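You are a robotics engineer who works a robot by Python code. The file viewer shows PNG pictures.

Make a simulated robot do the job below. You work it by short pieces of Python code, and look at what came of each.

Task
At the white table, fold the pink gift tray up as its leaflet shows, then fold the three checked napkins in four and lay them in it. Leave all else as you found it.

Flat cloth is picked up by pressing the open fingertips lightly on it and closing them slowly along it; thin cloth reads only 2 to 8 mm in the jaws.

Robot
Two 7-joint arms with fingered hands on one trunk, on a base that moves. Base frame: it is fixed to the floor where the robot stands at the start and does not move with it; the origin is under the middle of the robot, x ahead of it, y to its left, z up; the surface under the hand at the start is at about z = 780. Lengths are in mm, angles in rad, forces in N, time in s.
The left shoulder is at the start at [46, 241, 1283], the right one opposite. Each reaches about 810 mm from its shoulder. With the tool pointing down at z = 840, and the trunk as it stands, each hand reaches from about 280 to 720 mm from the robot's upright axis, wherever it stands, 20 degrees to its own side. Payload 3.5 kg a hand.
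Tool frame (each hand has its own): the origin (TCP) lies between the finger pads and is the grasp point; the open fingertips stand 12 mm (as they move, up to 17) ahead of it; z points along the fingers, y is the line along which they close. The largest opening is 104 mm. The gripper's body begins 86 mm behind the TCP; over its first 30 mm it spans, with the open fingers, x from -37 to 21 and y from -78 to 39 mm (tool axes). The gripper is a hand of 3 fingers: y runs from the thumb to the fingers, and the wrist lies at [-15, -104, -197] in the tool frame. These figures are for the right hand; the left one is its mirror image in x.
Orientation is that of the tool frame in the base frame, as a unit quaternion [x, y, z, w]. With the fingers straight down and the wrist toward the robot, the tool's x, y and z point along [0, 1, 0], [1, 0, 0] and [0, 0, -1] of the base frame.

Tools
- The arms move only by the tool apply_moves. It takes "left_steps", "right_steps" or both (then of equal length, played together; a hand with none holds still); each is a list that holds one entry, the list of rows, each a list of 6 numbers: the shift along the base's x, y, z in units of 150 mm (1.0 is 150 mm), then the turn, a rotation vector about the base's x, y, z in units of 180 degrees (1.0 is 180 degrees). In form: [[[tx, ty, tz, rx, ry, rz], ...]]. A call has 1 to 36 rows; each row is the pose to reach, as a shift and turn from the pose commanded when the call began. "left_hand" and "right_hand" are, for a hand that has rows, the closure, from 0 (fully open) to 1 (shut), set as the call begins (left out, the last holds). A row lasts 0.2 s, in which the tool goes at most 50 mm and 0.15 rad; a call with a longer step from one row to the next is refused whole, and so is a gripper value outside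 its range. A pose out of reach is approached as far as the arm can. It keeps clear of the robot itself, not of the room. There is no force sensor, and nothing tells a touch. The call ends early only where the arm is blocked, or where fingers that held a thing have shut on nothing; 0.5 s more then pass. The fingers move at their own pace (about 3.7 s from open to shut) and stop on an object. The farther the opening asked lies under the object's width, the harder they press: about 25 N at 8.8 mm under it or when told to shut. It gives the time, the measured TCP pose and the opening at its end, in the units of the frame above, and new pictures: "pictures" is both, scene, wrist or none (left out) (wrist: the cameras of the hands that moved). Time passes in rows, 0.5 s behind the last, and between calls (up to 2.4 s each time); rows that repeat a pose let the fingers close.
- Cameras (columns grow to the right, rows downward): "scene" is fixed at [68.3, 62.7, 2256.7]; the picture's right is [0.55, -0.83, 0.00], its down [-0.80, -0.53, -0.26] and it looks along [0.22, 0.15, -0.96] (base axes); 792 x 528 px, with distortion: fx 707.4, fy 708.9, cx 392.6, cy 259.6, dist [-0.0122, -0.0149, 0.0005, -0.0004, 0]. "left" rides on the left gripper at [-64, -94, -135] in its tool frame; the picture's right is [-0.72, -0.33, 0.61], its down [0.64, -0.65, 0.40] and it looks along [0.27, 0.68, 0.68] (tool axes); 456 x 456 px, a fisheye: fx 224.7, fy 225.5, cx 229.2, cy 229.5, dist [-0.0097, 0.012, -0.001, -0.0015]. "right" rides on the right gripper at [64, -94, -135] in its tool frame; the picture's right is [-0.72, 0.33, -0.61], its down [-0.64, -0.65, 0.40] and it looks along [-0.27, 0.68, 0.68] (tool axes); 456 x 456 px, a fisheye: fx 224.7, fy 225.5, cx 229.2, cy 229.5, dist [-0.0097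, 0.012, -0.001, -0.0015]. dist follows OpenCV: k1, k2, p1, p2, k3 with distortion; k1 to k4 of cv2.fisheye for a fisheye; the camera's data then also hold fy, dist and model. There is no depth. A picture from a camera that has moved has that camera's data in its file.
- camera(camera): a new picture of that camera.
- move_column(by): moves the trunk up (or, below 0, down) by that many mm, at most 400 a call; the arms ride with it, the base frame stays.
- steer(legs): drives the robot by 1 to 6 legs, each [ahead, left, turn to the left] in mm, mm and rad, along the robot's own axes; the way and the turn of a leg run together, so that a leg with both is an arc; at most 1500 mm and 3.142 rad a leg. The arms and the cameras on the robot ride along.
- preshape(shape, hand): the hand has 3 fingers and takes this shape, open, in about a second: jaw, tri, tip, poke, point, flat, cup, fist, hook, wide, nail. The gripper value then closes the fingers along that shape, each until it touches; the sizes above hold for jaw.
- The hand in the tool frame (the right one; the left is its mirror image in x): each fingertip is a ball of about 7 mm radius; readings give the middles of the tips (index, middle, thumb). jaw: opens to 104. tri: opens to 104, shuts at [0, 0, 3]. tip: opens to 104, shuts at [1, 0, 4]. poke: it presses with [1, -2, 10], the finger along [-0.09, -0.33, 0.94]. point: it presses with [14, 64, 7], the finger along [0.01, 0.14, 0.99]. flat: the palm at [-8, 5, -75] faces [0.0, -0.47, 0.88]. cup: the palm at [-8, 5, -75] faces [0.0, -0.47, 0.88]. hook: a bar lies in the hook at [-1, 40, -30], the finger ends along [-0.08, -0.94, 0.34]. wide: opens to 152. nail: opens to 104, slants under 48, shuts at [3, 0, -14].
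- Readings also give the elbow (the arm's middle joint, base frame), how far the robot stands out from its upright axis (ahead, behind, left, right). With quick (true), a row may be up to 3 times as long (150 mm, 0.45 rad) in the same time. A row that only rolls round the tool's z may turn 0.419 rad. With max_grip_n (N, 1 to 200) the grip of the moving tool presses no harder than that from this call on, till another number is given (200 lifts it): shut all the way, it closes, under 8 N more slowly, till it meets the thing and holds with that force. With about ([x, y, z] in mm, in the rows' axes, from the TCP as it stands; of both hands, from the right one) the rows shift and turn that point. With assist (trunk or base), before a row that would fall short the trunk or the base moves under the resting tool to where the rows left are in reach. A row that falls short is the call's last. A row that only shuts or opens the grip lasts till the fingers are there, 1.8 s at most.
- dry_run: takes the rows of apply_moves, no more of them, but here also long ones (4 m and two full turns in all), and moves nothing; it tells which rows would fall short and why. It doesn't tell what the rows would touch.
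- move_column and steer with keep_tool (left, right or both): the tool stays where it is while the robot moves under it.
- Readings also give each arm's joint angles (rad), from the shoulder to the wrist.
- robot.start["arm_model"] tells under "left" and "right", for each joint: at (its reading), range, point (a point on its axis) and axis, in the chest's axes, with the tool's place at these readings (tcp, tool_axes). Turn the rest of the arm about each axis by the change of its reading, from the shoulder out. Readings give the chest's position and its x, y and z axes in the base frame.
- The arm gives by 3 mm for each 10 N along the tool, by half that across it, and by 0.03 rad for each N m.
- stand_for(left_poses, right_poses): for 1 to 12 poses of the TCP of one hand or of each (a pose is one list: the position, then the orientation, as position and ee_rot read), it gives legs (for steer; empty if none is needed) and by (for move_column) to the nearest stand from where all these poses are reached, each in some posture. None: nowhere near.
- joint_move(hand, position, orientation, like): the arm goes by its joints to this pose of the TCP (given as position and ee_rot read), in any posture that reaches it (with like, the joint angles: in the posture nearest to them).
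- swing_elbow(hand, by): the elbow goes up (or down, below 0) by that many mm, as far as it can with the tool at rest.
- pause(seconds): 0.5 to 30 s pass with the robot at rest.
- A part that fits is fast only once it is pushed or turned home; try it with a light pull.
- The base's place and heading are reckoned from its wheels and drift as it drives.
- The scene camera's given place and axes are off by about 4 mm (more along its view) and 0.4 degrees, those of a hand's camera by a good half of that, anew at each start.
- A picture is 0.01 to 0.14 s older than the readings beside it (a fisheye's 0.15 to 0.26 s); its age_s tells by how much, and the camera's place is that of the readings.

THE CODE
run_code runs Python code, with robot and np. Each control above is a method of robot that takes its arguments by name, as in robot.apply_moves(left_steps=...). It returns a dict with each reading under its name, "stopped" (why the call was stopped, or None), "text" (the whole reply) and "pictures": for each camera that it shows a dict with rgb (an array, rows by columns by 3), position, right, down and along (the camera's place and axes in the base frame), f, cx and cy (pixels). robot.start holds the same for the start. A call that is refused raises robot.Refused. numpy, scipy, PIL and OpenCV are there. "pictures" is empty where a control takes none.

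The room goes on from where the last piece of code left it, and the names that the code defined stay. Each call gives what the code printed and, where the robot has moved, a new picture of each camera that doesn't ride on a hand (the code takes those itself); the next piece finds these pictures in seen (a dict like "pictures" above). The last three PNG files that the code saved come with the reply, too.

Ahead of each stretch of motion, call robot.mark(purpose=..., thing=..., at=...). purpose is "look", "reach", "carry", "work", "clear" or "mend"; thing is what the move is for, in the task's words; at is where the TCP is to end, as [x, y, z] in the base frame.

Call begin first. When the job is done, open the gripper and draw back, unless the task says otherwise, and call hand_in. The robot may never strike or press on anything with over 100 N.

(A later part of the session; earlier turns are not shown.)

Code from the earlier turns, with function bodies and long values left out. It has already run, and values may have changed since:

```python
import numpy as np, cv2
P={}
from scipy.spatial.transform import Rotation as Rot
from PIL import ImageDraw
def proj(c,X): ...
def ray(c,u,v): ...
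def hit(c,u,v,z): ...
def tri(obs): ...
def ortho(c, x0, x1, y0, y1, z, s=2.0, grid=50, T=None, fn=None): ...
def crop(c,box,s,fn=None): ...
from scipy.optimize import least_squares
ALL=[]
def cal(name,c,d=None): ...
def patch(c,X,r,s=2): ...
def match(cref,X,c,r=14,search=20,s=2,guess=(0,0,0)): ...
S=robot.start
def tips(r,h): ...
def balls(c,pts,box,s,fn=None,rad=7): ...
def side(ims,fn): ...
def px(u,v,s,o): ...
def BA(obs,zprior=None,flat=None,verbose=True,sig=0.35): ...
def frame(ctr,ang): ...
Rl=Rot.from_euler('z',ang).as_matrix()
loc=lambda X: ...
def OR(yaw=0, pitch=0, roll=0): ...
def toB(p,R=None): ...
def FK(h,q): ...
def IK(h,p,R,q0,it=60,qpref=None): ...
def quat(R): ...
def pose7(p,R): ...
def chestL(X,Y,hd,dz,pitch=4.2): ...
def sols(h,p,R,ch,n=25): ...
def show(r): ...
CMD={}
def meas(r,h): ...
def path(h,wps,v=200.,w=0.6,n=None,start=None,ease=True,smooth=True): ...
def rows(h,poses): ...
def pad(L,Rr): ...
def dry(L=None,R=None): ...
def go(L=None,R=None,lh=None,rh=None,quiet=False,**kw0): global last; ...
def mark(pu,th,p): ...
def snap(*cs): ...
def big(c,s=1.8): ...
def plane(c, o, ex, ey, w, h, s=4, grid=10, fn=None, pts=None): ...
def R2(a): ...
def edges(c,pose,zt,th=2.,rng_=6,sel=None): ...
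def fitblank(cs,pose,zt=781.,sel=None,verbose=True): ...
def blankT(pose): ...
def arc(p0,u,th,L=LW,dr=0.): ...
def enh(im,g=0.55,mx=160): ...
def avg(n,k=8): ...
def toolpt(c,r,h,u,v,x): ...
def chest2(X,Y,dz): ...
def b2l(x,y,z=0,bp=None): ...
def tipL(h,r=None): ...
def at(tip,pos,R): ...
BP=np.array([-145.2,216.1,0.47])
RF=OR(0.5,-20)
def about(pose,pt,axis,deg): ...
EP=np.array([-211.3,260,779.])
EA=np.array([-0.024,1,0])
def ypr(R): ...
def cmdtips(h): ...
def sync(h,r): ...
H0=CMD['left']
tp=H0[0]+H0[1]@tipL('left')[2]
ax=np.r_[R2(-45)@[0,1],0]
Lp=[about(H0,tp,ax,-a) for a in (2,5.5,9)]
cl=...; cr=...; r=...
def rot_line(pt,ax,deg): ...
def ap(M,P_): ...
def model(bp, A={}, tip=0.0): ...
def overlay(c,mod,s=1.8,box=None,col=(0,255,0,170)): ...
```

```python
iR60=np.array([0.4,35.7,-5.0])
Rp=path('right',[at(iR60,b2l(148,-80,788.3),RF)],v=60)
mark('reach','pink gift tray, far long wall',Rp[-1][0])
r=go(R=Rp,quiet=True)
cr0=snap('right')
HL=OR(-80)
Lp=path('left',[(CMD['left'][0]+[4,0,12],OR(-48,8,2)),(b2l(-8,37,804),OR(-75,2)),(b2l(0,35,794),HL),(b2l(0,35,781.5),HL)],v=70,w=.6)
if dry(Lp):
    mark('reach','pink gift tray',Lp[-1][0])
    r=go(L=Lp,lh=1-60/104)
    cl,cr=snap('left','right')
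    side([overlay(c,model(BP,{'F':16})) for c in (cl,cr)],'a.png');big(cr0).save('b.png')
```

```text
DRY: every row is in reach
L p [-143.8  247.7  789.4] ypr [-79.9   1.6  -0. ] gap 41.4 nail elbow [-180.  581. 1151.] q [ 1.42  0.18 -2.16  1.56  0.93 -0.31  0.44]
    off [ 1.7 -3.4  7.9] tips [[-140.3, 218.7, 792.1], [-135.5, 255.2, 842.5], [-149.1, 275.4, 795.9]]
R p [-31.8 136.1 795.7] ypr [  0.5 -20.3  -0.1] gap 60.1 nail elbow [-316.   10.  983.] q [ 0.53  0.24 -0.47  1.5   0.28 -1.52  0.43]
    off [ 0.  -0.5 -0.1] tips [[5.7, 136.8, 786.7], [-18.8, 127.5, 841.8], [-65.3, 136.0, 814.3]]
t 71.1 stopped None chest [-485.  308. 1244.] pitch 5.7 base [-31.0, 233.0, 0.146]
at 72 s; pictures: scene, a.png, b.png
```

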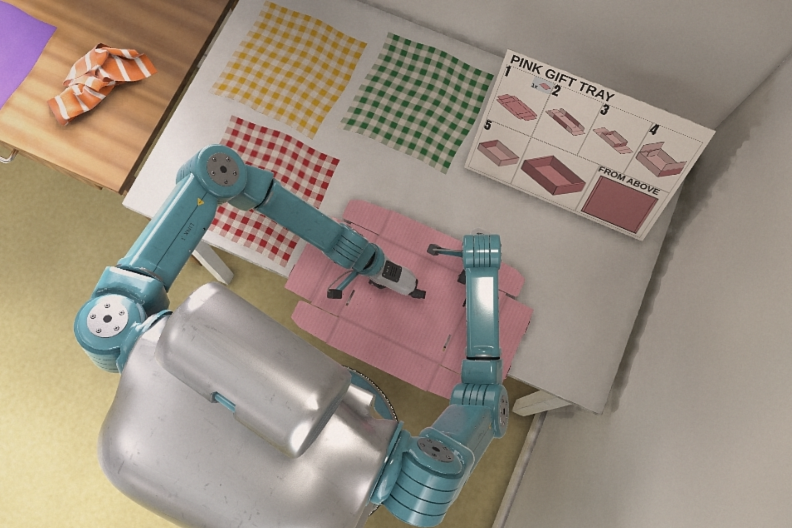

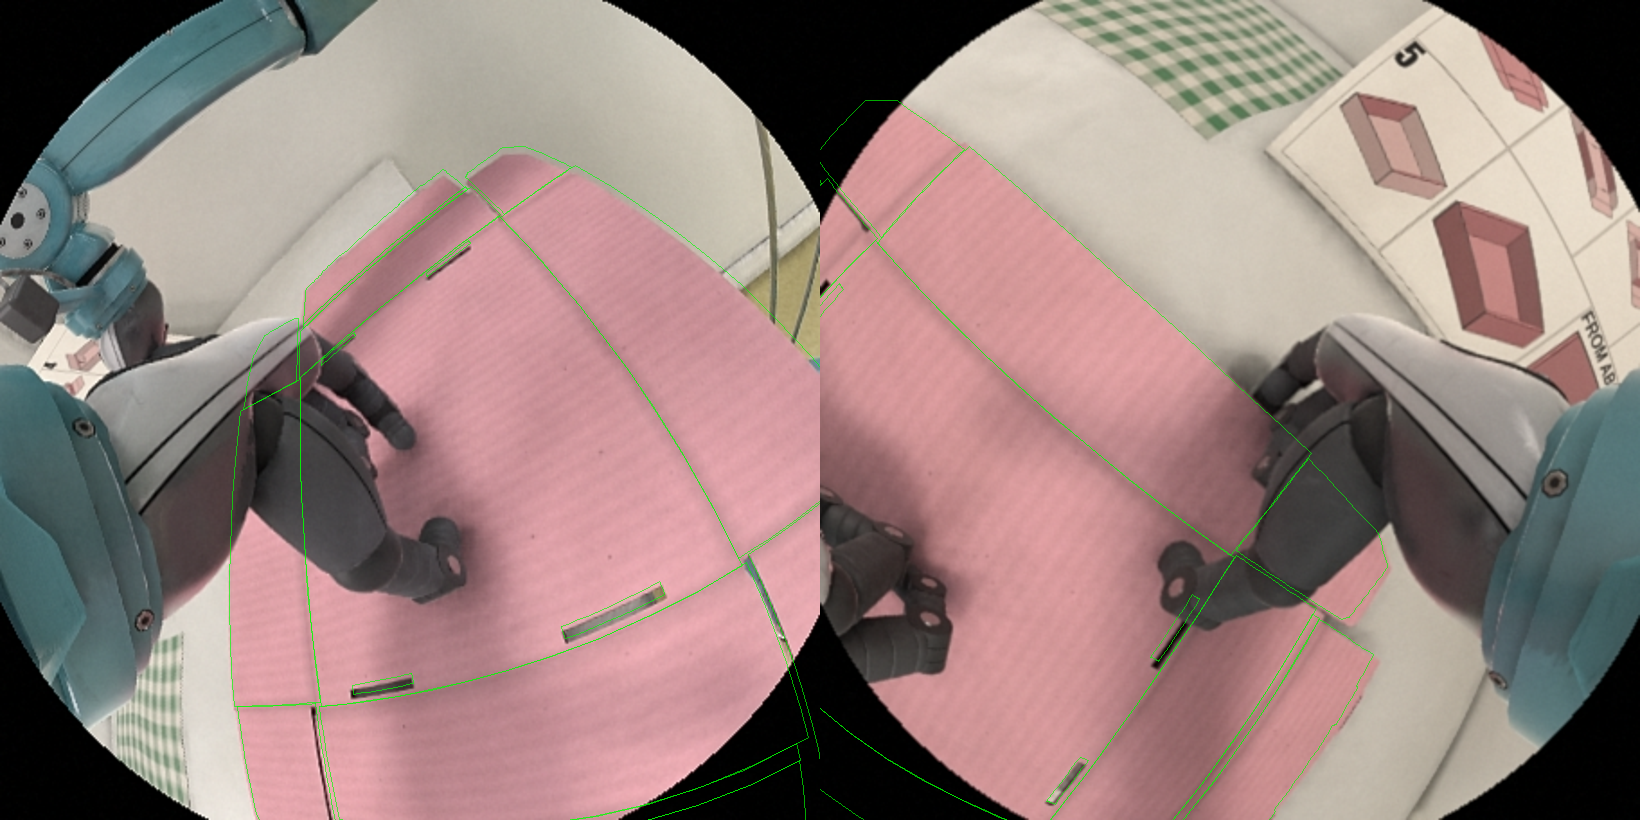

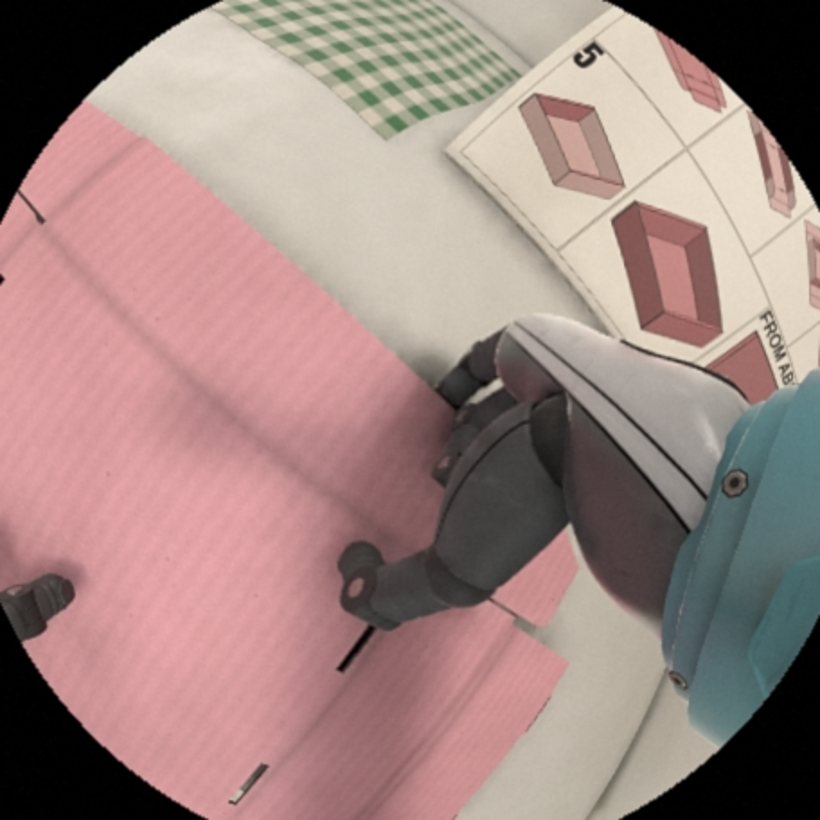

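```python
print(tipL('left'))
def samples(mod,keys=None,step=6):
    out=[]
    for k,P_ in mod.items():
        if keys and k not in keys: continue
        ctr_=P_.mean(0);n=np.cross(P_[1]-P_[0],P_[2]-P_[1]);n/=np.linalg.norm(n)
        for i in range(len(P_)):
            a,b=P_[i],P_[(i+1)%len(P_)];out.append((k,i,a,b,ctr_))
    return out
# silhouette fit: pink mask of the picture against the rendered model
def pinkmask(c):
    a=cv2.GaussianBlur(c['rgb'].astype(np.float32),(0,0),0.6)
    ch=(a[...,0]-a[...,1])/(a[...,0]+a[...,1]+1); lum=a[...,0]
    pink=np.clip((ch-0.05)/0.07,0,1)
    valid=((lum>95)&(ch>-0.05)&(ch<0.3)).astype(np.uint8)
    valid=cv2.erode(valid,np.ones((3,3),np.uint8))
    return pink,valid
def render(c,mod,ss=4):
    H,W=c['rgb'].shape[:2];m=np.zeros((H*ss,W*ss),np.uint8);t=np.linspace(0,1,10,endpoint=False)[:,None]
    for k,P_ in mod.items():
        if k.startswith('slot'):continue
        P2=np.vstack([P_,P_[:1]]);L_=np.vstack([P2[i]*(1-t)+P2[i+1]*t for i in range(len(P_))])
        uv=(proj(c,toB(L_))+.5)*ss-.5
        cv2.fillPoly(m,[np.round(uv*16).astype(np.int32)],255,shift=4)
    return cv2.resize(m,(W,H),interpolation=cv2.INTER_AREA).astype(np.float32)/255
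def fitmodel(cs,f,x0,steps,band=7,it=3):
    x=np.array(x0,float);PM=[pinkmask(c) for c in cs];steps=np.array(steps,float)
    for k in range(it):
        M=[]
        for c,(p,v) in zip(cs,PM):
            m=render(c,f(x))>.5;kk=np.ones((2*band+1,)*2,np.uint8);m=m.astype(np.uint8)
            M.append((cv2.dilate(m,kk)>cv2.erode(m,kk))&(v>0))
        def res(x):
            mod=f(x);return np.concatenate([cv2.GaussianBlur((render(c,mod)-p)*v,(0,0),1.2)[mk] for c,(p,v),mk in zip(cs,PM,M)])
        for j in range(3):
            r0=res(x);J=np.stack([(res(x+np.eye(len(x))[i]*steps[i])-res(x-np.eye(len(x))[i]*steps[i]))/2 for i in range(len(x))],1)
            d=-np.linalg.solve(J.T@J+.05*np.eye(len(x)),J.T@r0);x=x+np.clip(d,-3,3)*steps
        band=max(3,band-2)
    return x
f=lambda x:model(x[:3],{'F':x[4]},x[3])
cs=snap('scene')
x=fitmodel([cl,cr],f,list(BP)+[2,6],[.7,.7,.2,.4,1.5]);print(x.round(2))
side([overlay(c,f(x)) for c in (cl,cr)],'a.png')
```

```text
[[ -1.7  29.2  -1.9]
 [  9.4  -4.4 -53.3]
 [ -0.4 -28.   -7.3]]
[-146.13  217.34    0.45    3.77    1.83]
at 72 s; pictures: a.png
```

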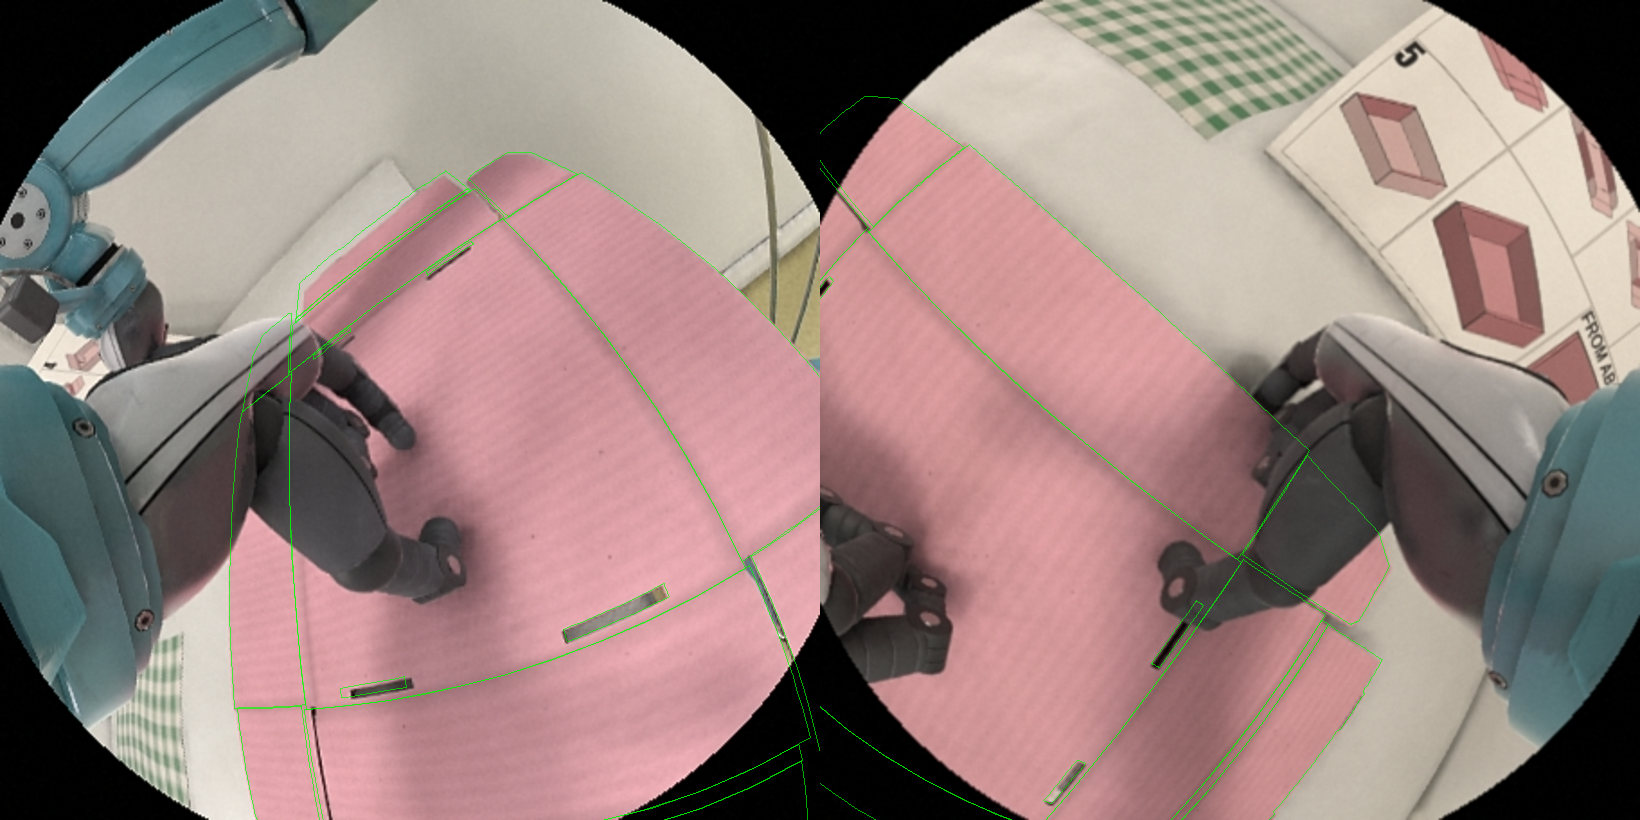

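```python
old=dict(CMD)
t,s=cmdtips('left');print(t.round(1));print((CMD['left'][0]+tipL('left')@CMD['left'][1].T).round(1))
def model6(x,A):
    m=model([0,0,0],A,0);Q=Rot.from_euler('ZYX',[x[2],-x[3],x[4]],degrees=True).as_matrix()
    return {k:(P_-[0,0,780])@Q.T+[x[0],x[1],780+x[5]] for k,P_ in m.items()}
# slot ends picked in the pictures (1.8x)
pk=[(cl,(565,636),(33.5*-1,111.5)),(cl,(663,593),(-70,111.5)),(cl,(352,693),(70,111.5)),(cl,(411,684),(33.5,111.5)),(cl,(469,248),(-70,-111.5)),(cl,(428,278),(-33.5,-111.5)),(cl,(314,709),(99.3,117)),(cl,(748,558),(-99.3,117)),
(cr,(1156-820,666),(33.5,-111.5)),(cr,(1082-820,765),(-33.5,-111.5)),(cr,(1051-820,802),(-70,-111.5)),(cr,(867-820,230),(99.3,117)),(cr,(827-820,283),(70,111.5))]
def res(x):
    Q=Rot.from_euler('ZYX',[x[2],-x[3],x[4]],degrees=True).as_matrix()
    return np.concatenate([proj(c,toB(Q@[p[0],p[1],1]+[x[0],x[1],780+x[5]]))-(np.array(uv)/1.8-.5) for c,uv,p in pk])
s=least_squares(res,[-146,217,.5,2,0,2]);print(s.x.round(2),s.fun.round(1))
x6=s.x
f=lambda x:model6(x6,{'F':x[0]})
x=fitmodel([cr],f,[5],[1.5]);print(x)
side([overlay(c,f(x)) for c in (cl,cr)],'a.png')
```

```text
[[-137.4  215.2  787. ]
 [-136.4  257.5  830. ]
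 [-149.6  285.6  788. ]]
[[-142.1  222.   783.4]
 [-137.   257.1  834.8]
 [-150.7  278.6  788.8]]
[-145.76  217.74    0.91    3.4    -0.99    2.27] [ 2.4 -0.6  2.7 -1.7 -1.8  0.8  0.9 -0.8  0.6 -2.7 -1.6 -2.  -2.8  0.6
  1.5  1.1 -0.2 -2.   0.3 -2.7 -1.  -0.2  2.7 -0.2  3.8 -0.4]
[4.77699525]
at 72 s; pictures: scene, a.png
```

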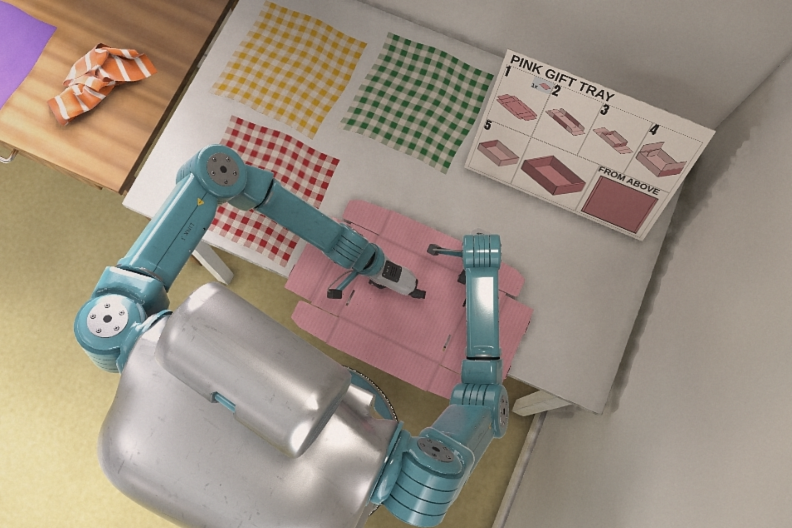

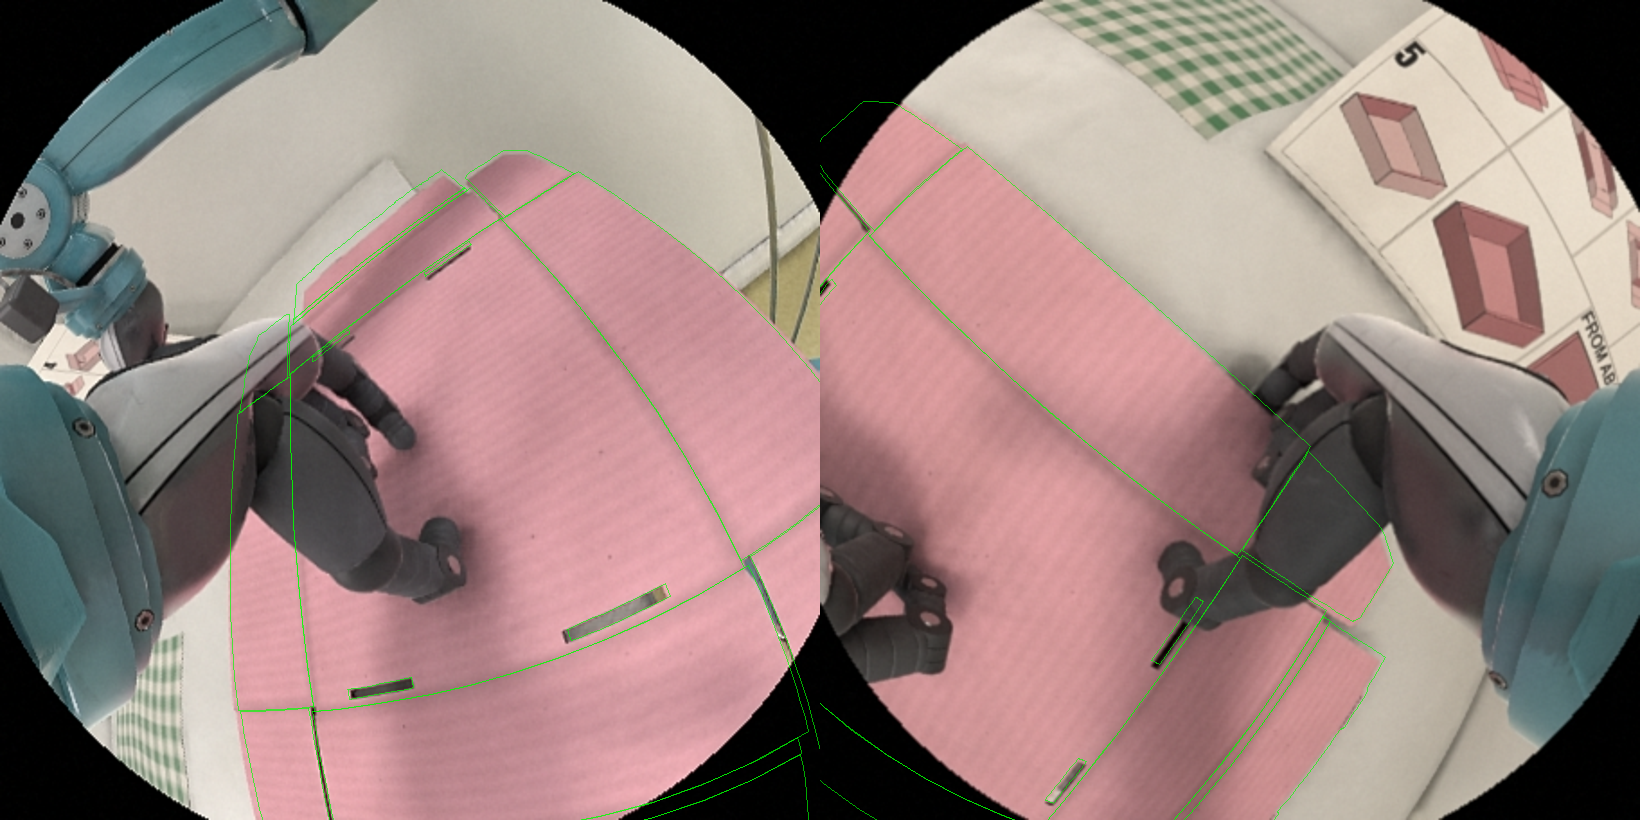

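```python
def hand_from_cam(h,pic):
    ref=P[h];R0=Rot.from_quat(S[h+'_ee_rot']).as_matrix();M0=np.stack([ref['right'],ref['down'],ref['along']],1)
    off=R0.T@(ref['position']-np.array(S[h+'_position']));Mc=R0.T@M0
    M=np.stack([pic['right'],pic['down'],pic['along']],1);R=M@Mc.T
    return loc(pic['position']-R@off),Rl.T@R
cl,cr=snap('left','right')
for h,i in (('left',-2),('right',-1)):
    p,R=hand_from_cam(h,ALL[i][1]);print(h,p.round(1),ypr(R),(p-CMD[h][0]).round(1))
f=lambda x:model(x[:3],{'F':x[4]},x[3])
x=fitmodel([cl,cr],f,list(BP)+[2,6],[.7,.7,.2,.4,1.5]);print(x.round(2))
side([overlay(c,f(x)) for c in (cl,cr)],'a.png')
```

```text
left [-143.4  247.   788.2] [-79.7   0.6   0.3] [ 2.1 -4.1  6.7]
right [-31.8 135.7 795.5] [  0.6 -20.3  -0.1] [-0.  -0.9 -0.3]
[-1.4811e+02  2.1777e+02 -4.0000e-02  2.5800e+00  9.2500e+00]
at 72 s; pictures: a.png
```

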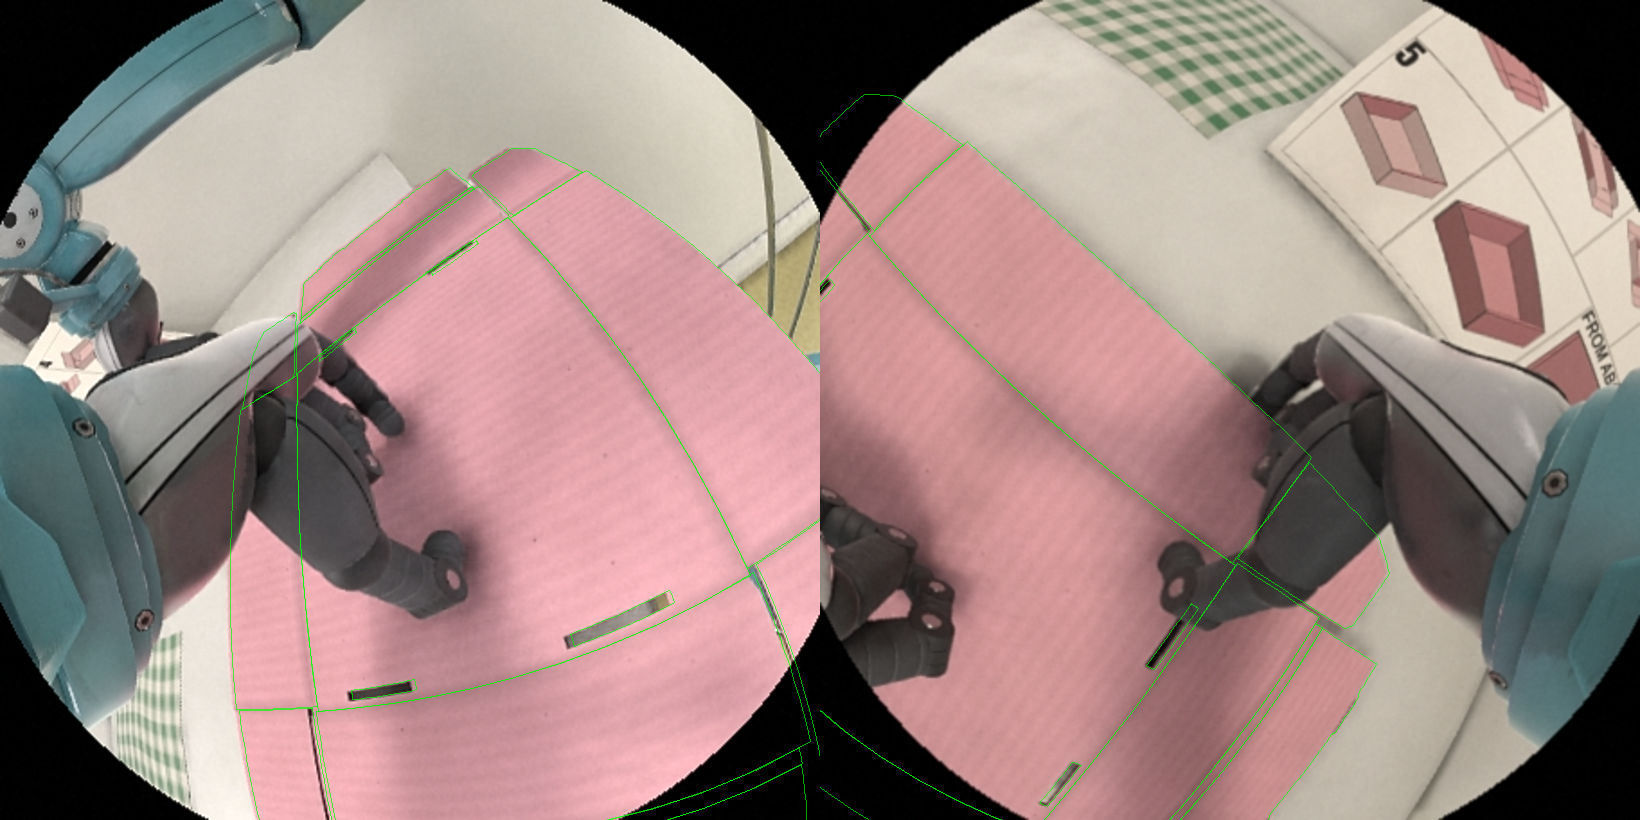

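```python
mark('work','pink gift tray, far long wall',CMD['left'][0]-[0,0,4])
r=go(L=path('left',[CMD['left'][0]+[1,-2,-4]],n=3));print(tipL('left'),tipL('right'))
cl,cr=snap('left','right')
x=fitmodel([cl,cr],f,x,[.7,.7,.2,.4,1.5]);print(x.round(2))
side([overlay(c,f(x)) for c in (cl,cr)],'a.png')
```

```text
L p [-142.6  246.6  785.7] ypr [-79.9   0.5   0.3] gap 58.2 nail elbow [-184.  581. 1141.] q [ 1.37  0.18 -2.11  1.54  1.   -0.36  0.34]
    off [ 1.9 -2.5  8.2] tips [[-136.7, 211.4, 791.6], [-134.7, 252.8, 833.2], [-148.7, 287.5, 792.1]]
R p [-31.5 136.1 795.4] ypr [  0.5 -20.4  -0.1] gap 60.1 nail elbow [-316.   10.  985.] q [ 0.53  0.24 -0.47  1.49  0.28 -1.52  0.43]
    off [ 0.3 -0.5 -0.4] tips [[4.7, 136.6, 787.4], [-18.4, 127.4, 841.5], [-65.0, 135.9, 814.1]]
t 73.1 stopped None chest [-485.  308. 1245.] pitch 5.6 base [-31.0, 233.0, 0.146]
[[ -0.4  35.8  -5.6]
 [  9.1  -4.3 -47.5]
 [  1.2 -41.3  -6.8]] [[  0.2  36.7  -5.1]
 [ -8.9  -3.9 -47.7]
 [  0.1 -37.9  -5.8]]
[-148.69  220.96   -0.26    1.06   12.23]
at 73 s; pictures: scene, a.png
```

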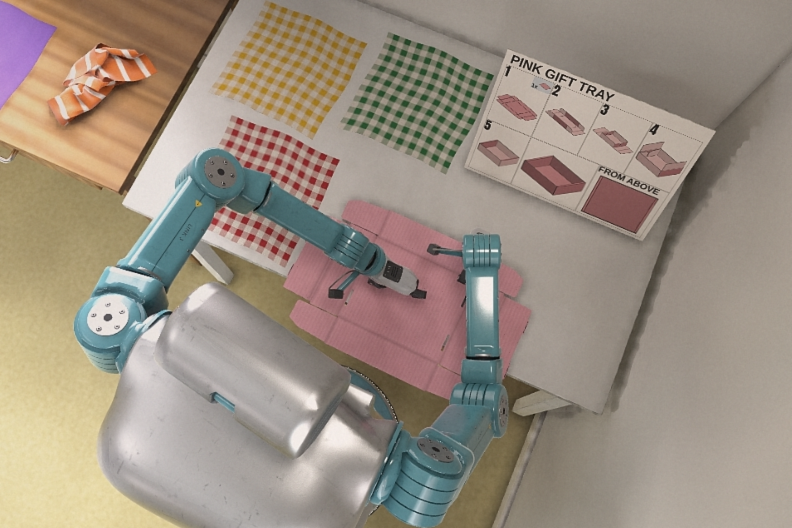

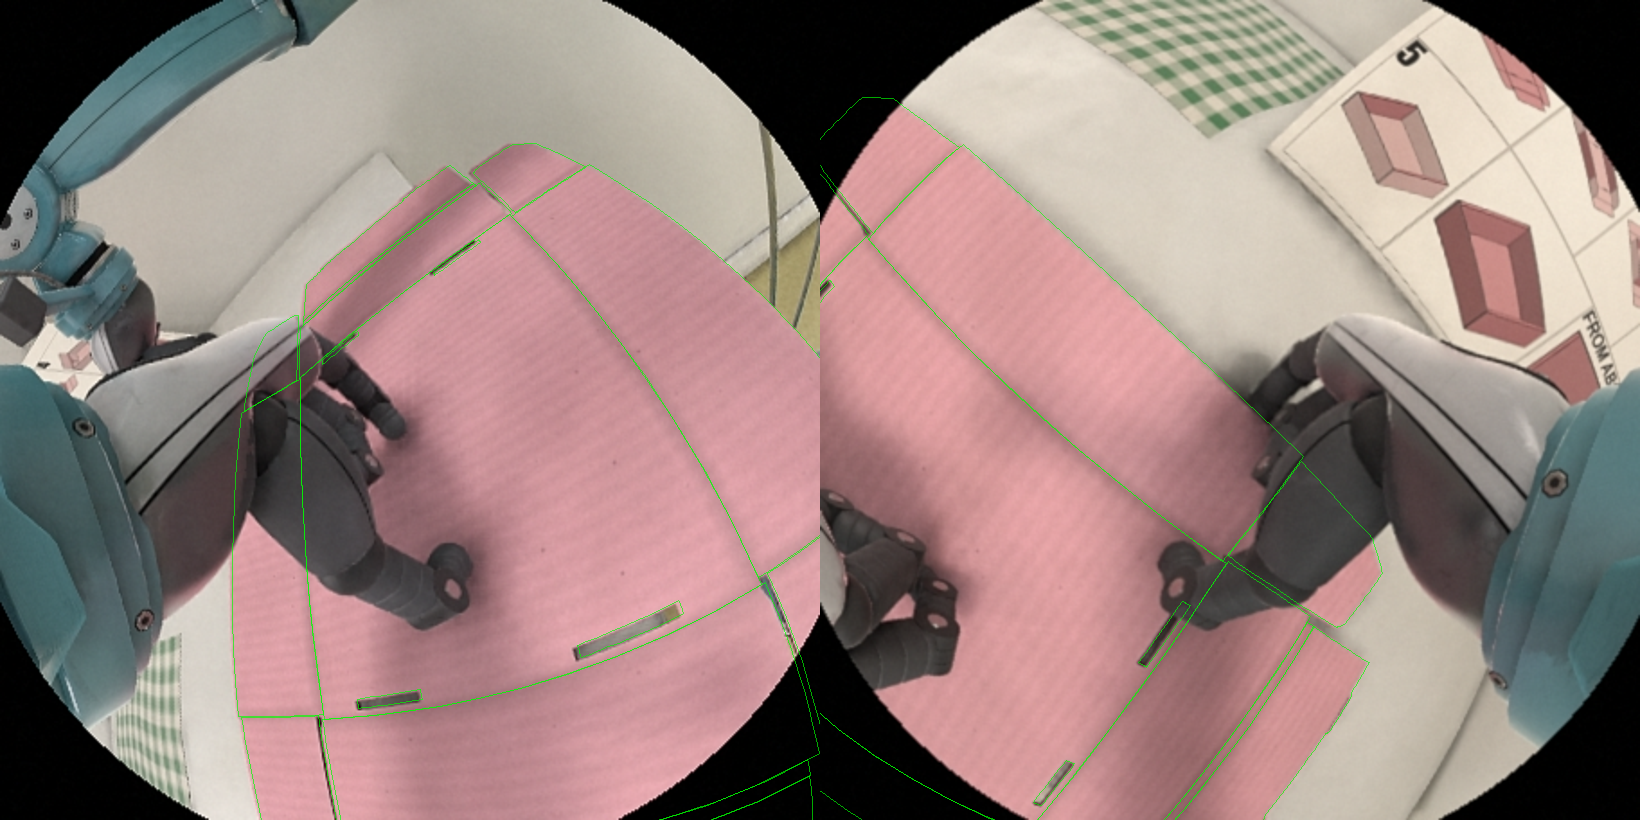

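```python
BP=np.array([-148.7,220.7,-0.2])
def wallpt(sx,th,y,rad=53,off=7.5,bp=None):
    t=np.radians(th)
    return b2l(sx*(96.5+rad*np.cos(t)+off*np.sin(t)),y,780+rad*np.sin(t)-off*np.cos(t),bp)
Rp=[at(iR60,wallpt(1,t,-83,rd),RF) for t,rd in ((19,56),(26,55),(34,54),(42,53),(50,53),(55,53))]
mark('work','pink gift tray, far long wall',Rp[-1][0])
r=go(R=Rp);print(tipL('left'),tipL('right'))
cl,cr,cs=snap('left','right','scene')
x=fitmodel([cl,cr],f,list(BP)+[1,54],[.7,.7,.2,.4,1.5]);print(x.round(2))
side([overlay(c,f(x)) for c in (cl,cr)],'a.png')
```

```text
L p [-143.2  247.7  785.6] ypr [-80.    1.    0.2] gap 58.9 nail elbow [-184.  583. 1140.] q [ 1.37  0.19 -2.11  1.54  0.99 -0.35  0.34]
    off [ 1.3 -1.4  8.1] tips [[-137.0, 210.0, 791.3], [-135.2, 254.3, 833.1], [-149.4, 286.1, 792.3]]
R p [-50.1 136.3 826.2] ypr [  0.4 -20.2  -0.1] gap 60.2 nail elbow [-324.    2.  982.] q [ 0.5   0.26 -0.45  1.66  0.28 -1.64  0.46]
    off [ 1.1 -0.2 -0.4] tips [[-13.1, 137.3, 817.1], [-37.3, 127.5, 872.3], [-83.7, 136.2, 844.7]]
t 74.9 stopped None chest [-485.  308. 1245.] pitch 5.6 base [-31.0, 233.0, 0.146]
[[ -0.5  38.3  -5.1]
 [  9.1  -4.3 -47.5]
 [  0.6 -38.8  -7.3]] [[  0.8  37.9  -4.2]
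 [ -8.9  -3.9 -47.7]
 [  0.1 -37.9  -5.8]]
[-148.58  220.3    -0.44    0.27   51.25]
at 75 s; pictures: scene, a.png
```

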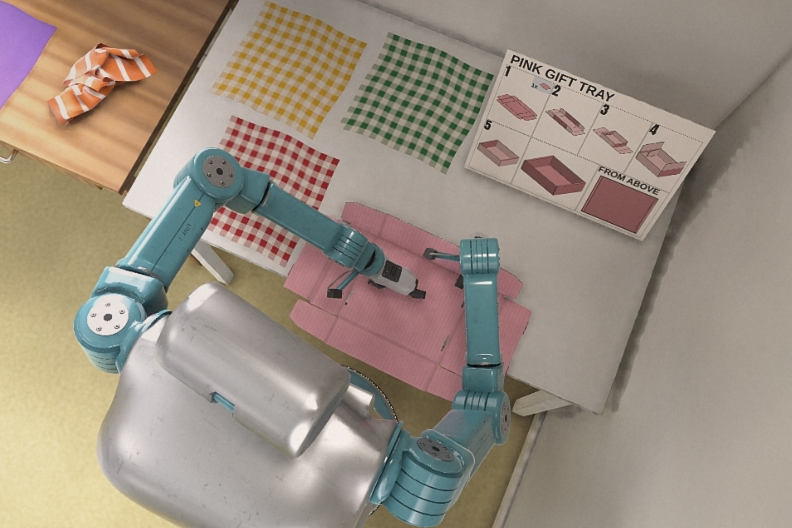

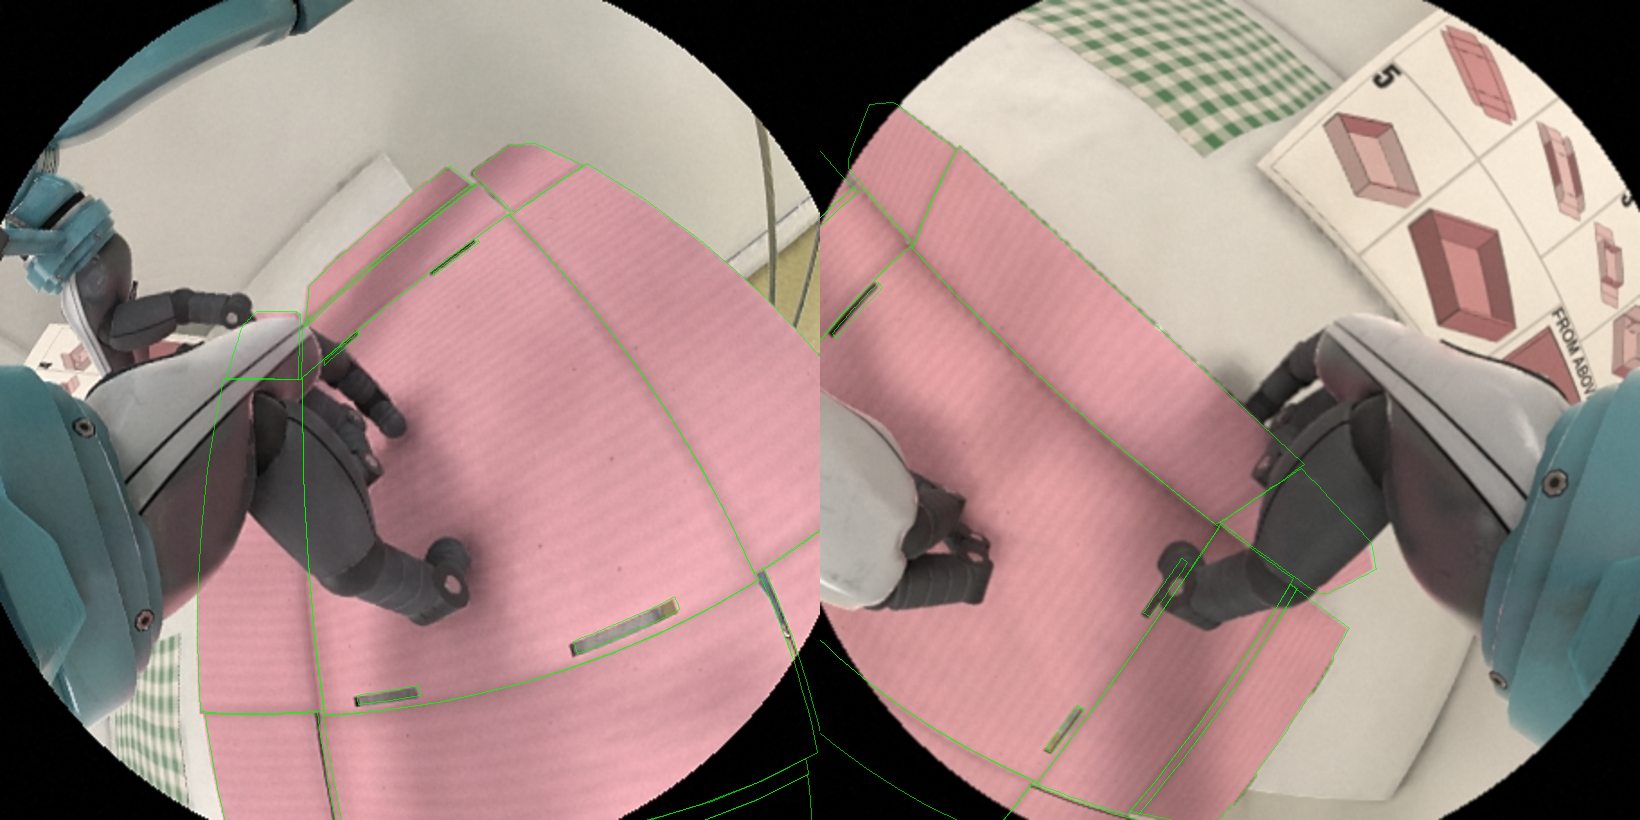

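```python
Rp=[at(iR60,wallpt(1,t,-83),RF) for t in (61,72,84,96,107,116,120)]
mark('work','pink gift tray, far long wall',Rp[-1][0])
r=go(R=Rp,quiet=True)
cl,cr=snap('left','right')
x=fitmodel([cl,cr],f,list(BP)+[0,115],[.7,.7,.2,.4,1.5]);print(x.round(2))
a=overlay(cr,f(x))
Rp=[at(iR60,wallpt(1,t,-83),RF) for t in (114,102,90,82)]
r=go(R=Rp);print(tipL('left'),tipL('right'))
cl,cr=snap('left','right')
x=fitmodel([cl,cr],f,list(x[:3])+[0,88],[.7,.7,.2,.4,1.5]);print(x.round(2))
side([a,overlay(cr,f(x))],'a.png')
```

```text
[-150.77  219.08   -1.34    0.44  112.92]
L p [-143.2  247.6  785.5] ypr [-79.6   1.    0.2] gap 59.1 nail elbow [-184.  584. 1139.] q [ 1.36  0.19 -2.1   1.54  0.98 -0.35  0.34]
    off [ 1.3 -1.5  8. ] tips [[-136.6, 210.9, 791.0], [-135.3, 254.2, 833.0], [-150.3, 283.2, 791.6]]
R p [-72.7 136.8 839.6] ypr [  0.5 -20.   -0.1] gap 60.1 nail elbow [-338.   -5.  977.] q [ 0.45  0.29 -0.44  1.79  0.28 -1.71  0.49]
    off [0.2 0.2 0.6] tips [[-35.7, 136.7, 831.0], [-60.0, 128.0, 885.8], [-106.3, 136.6, 858.0]]
t 78.6 stopped None chest [-486.  309. 1245.] pitch 5.6 base [-31.0, 233.0, 0.146]
[[ -0.1  37.4  -4.9]
 [  9.1  -4.3 -47.5]
 [ -0.6 -36.2  -6.7]] [[ -0.4  37.7  -4.6]
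 [ -8.9  -3.9 -47.7]
 [  0.1 -37.9  -5.8]]
[-149.61  220.34   -1.1     0.42   79.05]
at 79 s; pictures: scene, a.png
```

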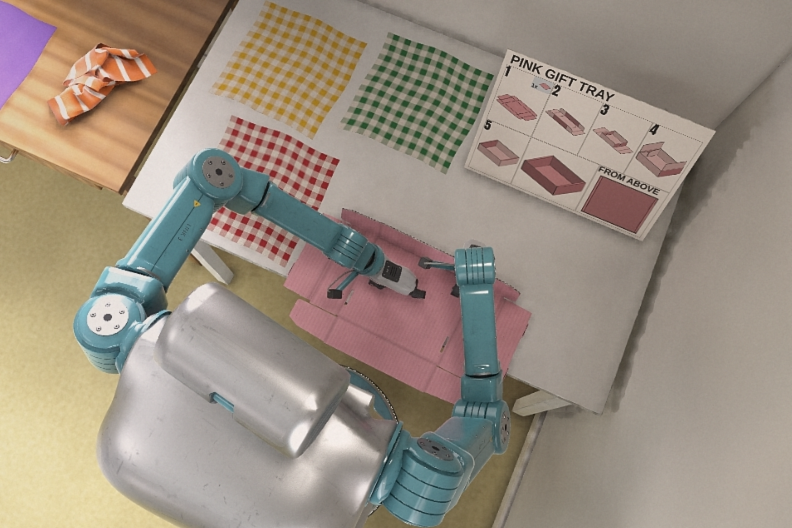

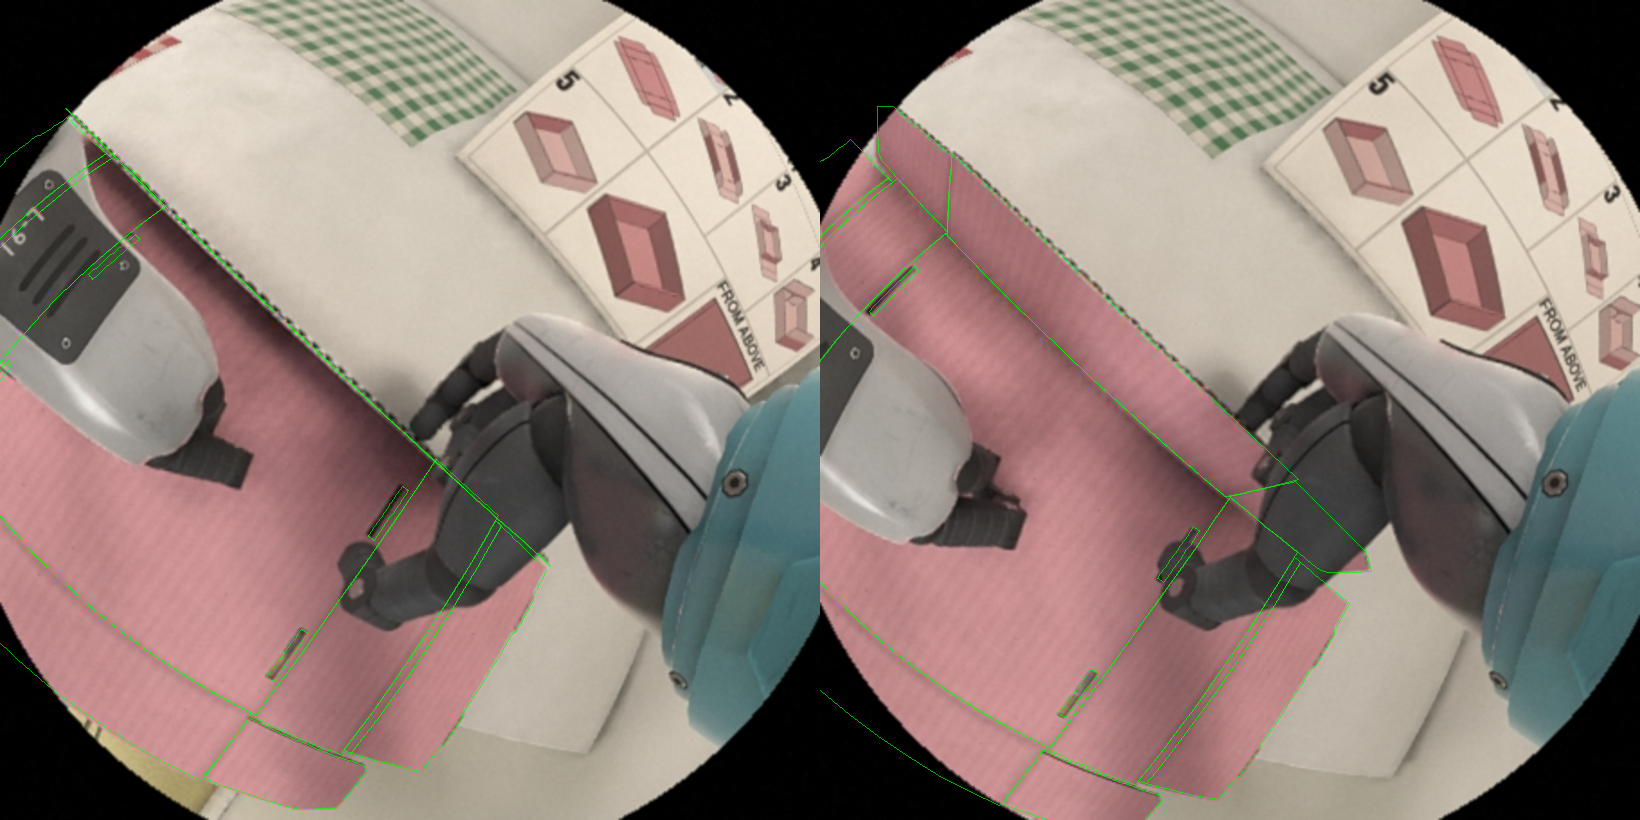

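```python
BP=x[:3].copy()
Rp=[at(iR60,wallpt(1,t,-82),RF) for t in (74,66)]
r=go(R=Rp);print(tipL('right'))
cl,cr=snap('left','right')
x=fitmodel([cl,cr],f,list(x[:3])+[0,74],[.7,.7,.2,.4,1.5]);print(x.round(2))
def l2b(p,bp=None):
    bp=BP if bp is None else bp
    return np.r_[R2(-bp[2])@(np.array(p[:2])-bp[:2]),p[2]]
q=l2b(loc(tips(r,'right'))[0],x);print(q,np.degrees(np.arctan2(q[2]-780,q[0]-96.5))+7.9)
overlay(cr,f(x)).save('a.png')
```

```text
L p [-142.7  247.4  785.5] ypr [-79.5   0.8   0.2] gap 58.9 nail elbow [-184.  583. 1139.] q [ 1.36  0.19 -2.1   1.54  0.98 -0.36  0.34]
    off [ 1.8 -1.7  8. ] tips [[-136.0, 210.6, 791.0], [-134.8, 253.9, 833.0], [-150.2, 283.8, 791.4]]
R p [-61.4 134.5 833. ] ypr [  0.5 -20.1  -0.1] gap 60.1 nail elbow [-332.   -2.  979.] q [ 0.47  0.28 -0.44  1.73  0.29 -1.68  0.47]
    off [ 0.2 -0.8  0.1] tips [[-24.8, 134.3, 826.1], [-48.6, 125.8, 879.2], [-95.0, 134.3, 851.5]]
t 79.4 stopped None chest [-486.  308. 1245.] pitch 5.6 base [-31.0, 232.9, 0.146]
[[ -0.4  36.7  -6.1]
 [ -8.9  -3.9 -47.7]
 [  0.1 -37.9  -5.8]]
[-149.46  220.45   -0.97    0.38   66.92]
[126.06364868 -83.97338802 826.11910832] 65.23898363499588
at 79 s; pictures: scene, a.png
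```

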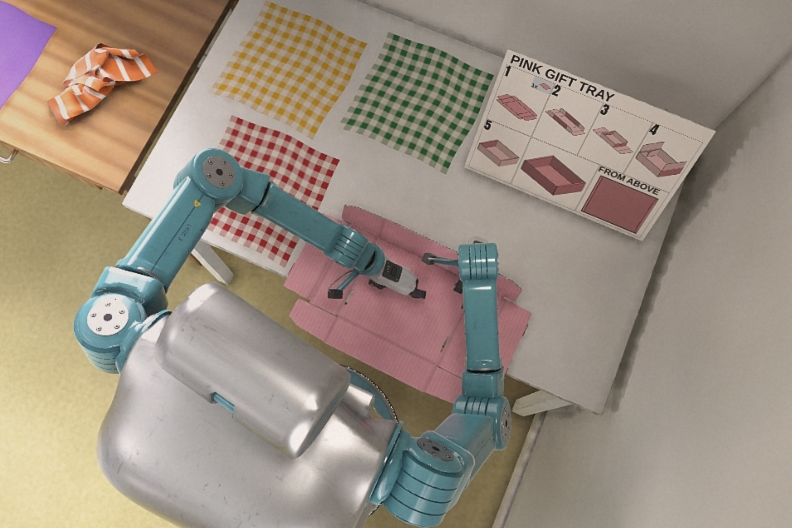

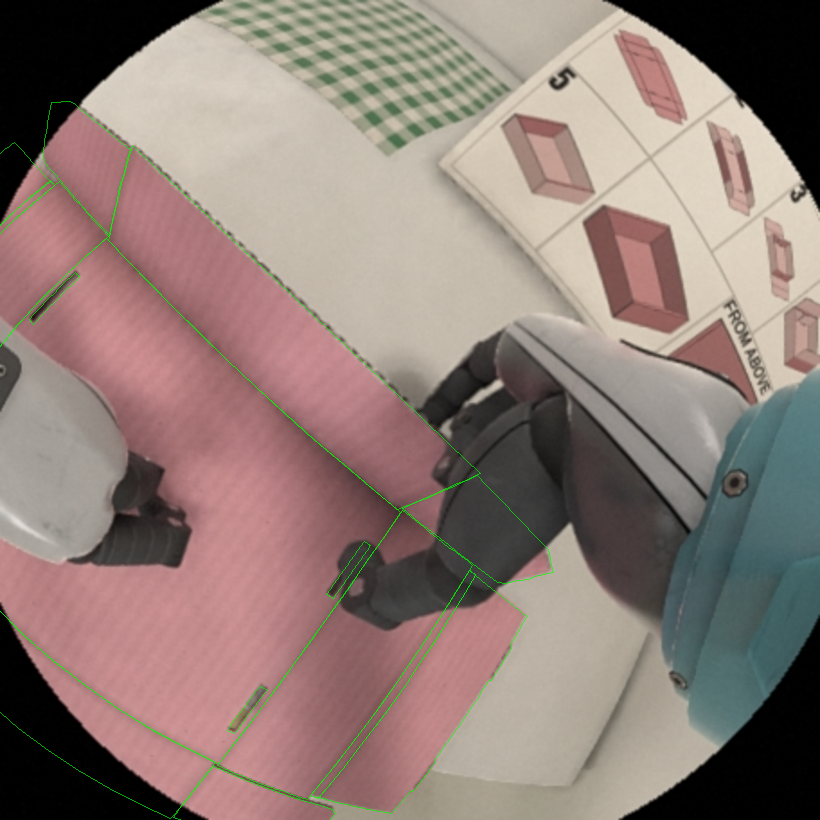

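```python
BP=x[:3].copy()
Rp=[at(iR60,wallpt(1,t,-83,52),RF) for t in (74,90,106,122,137,151,163,171,174)]
mark('work','pink gift tray, far long wall',Rp[-1][0])
r=go(R=Rp)
cl,cr=snap('left','right')
x=fitmodel([cl,cr],f,list(BP)+[0,168],[.7,.7,.2,.4,1.5]);print(x.round(2))
q=l2b(loc(tips(r,'right'))[0],x);print(q,np.degrees(np.arctan2(q[2]-780,q[0]-96.5))+9)
side([overlay(c,f(x)) for c in (cl,cr)],'a.png')
```

```text
L p [-143.4  247.5  785.7] ypr [-79.7   1.1   0.2] gap 59.4 nail elbow [-184.  583. 1139.] q [ 1.36  0.19 -2.1   1.54  0.98 -0.35  0.34]
    off [ 1.1 -1.6  8.2] tips [[-136.9, 210.8, 791.3], [-135.5, 254.2, 833.1], [-149.7, 282.9, 792.0]]
R p [-126.4  136.4  817.8] ypr [  0.2 -15.9   0.4] gap 58.7 nail elbow [-401.  -23.  961.] q [ 0.22  0.35 -0.45  2.    0.2  -1.62  0.55]
    off [14.2  0.4 17.4] tips [[-86.5, 135.9, 814.0], [-117.1, 127.2, 864.7], [-161.2, 136.3, 833.7]]
t 81.7 stopped None chest [-486.  309. 1245.] pitch 5.6 base [-30.9, 233.0, 0.146]
[-150.94  218.77   -1.4     1.06  156.34]
[ 66.46553104 -81.2545286  814.04812322] 140.41610237502903
at 82 s; pictures: scene, a.png
```

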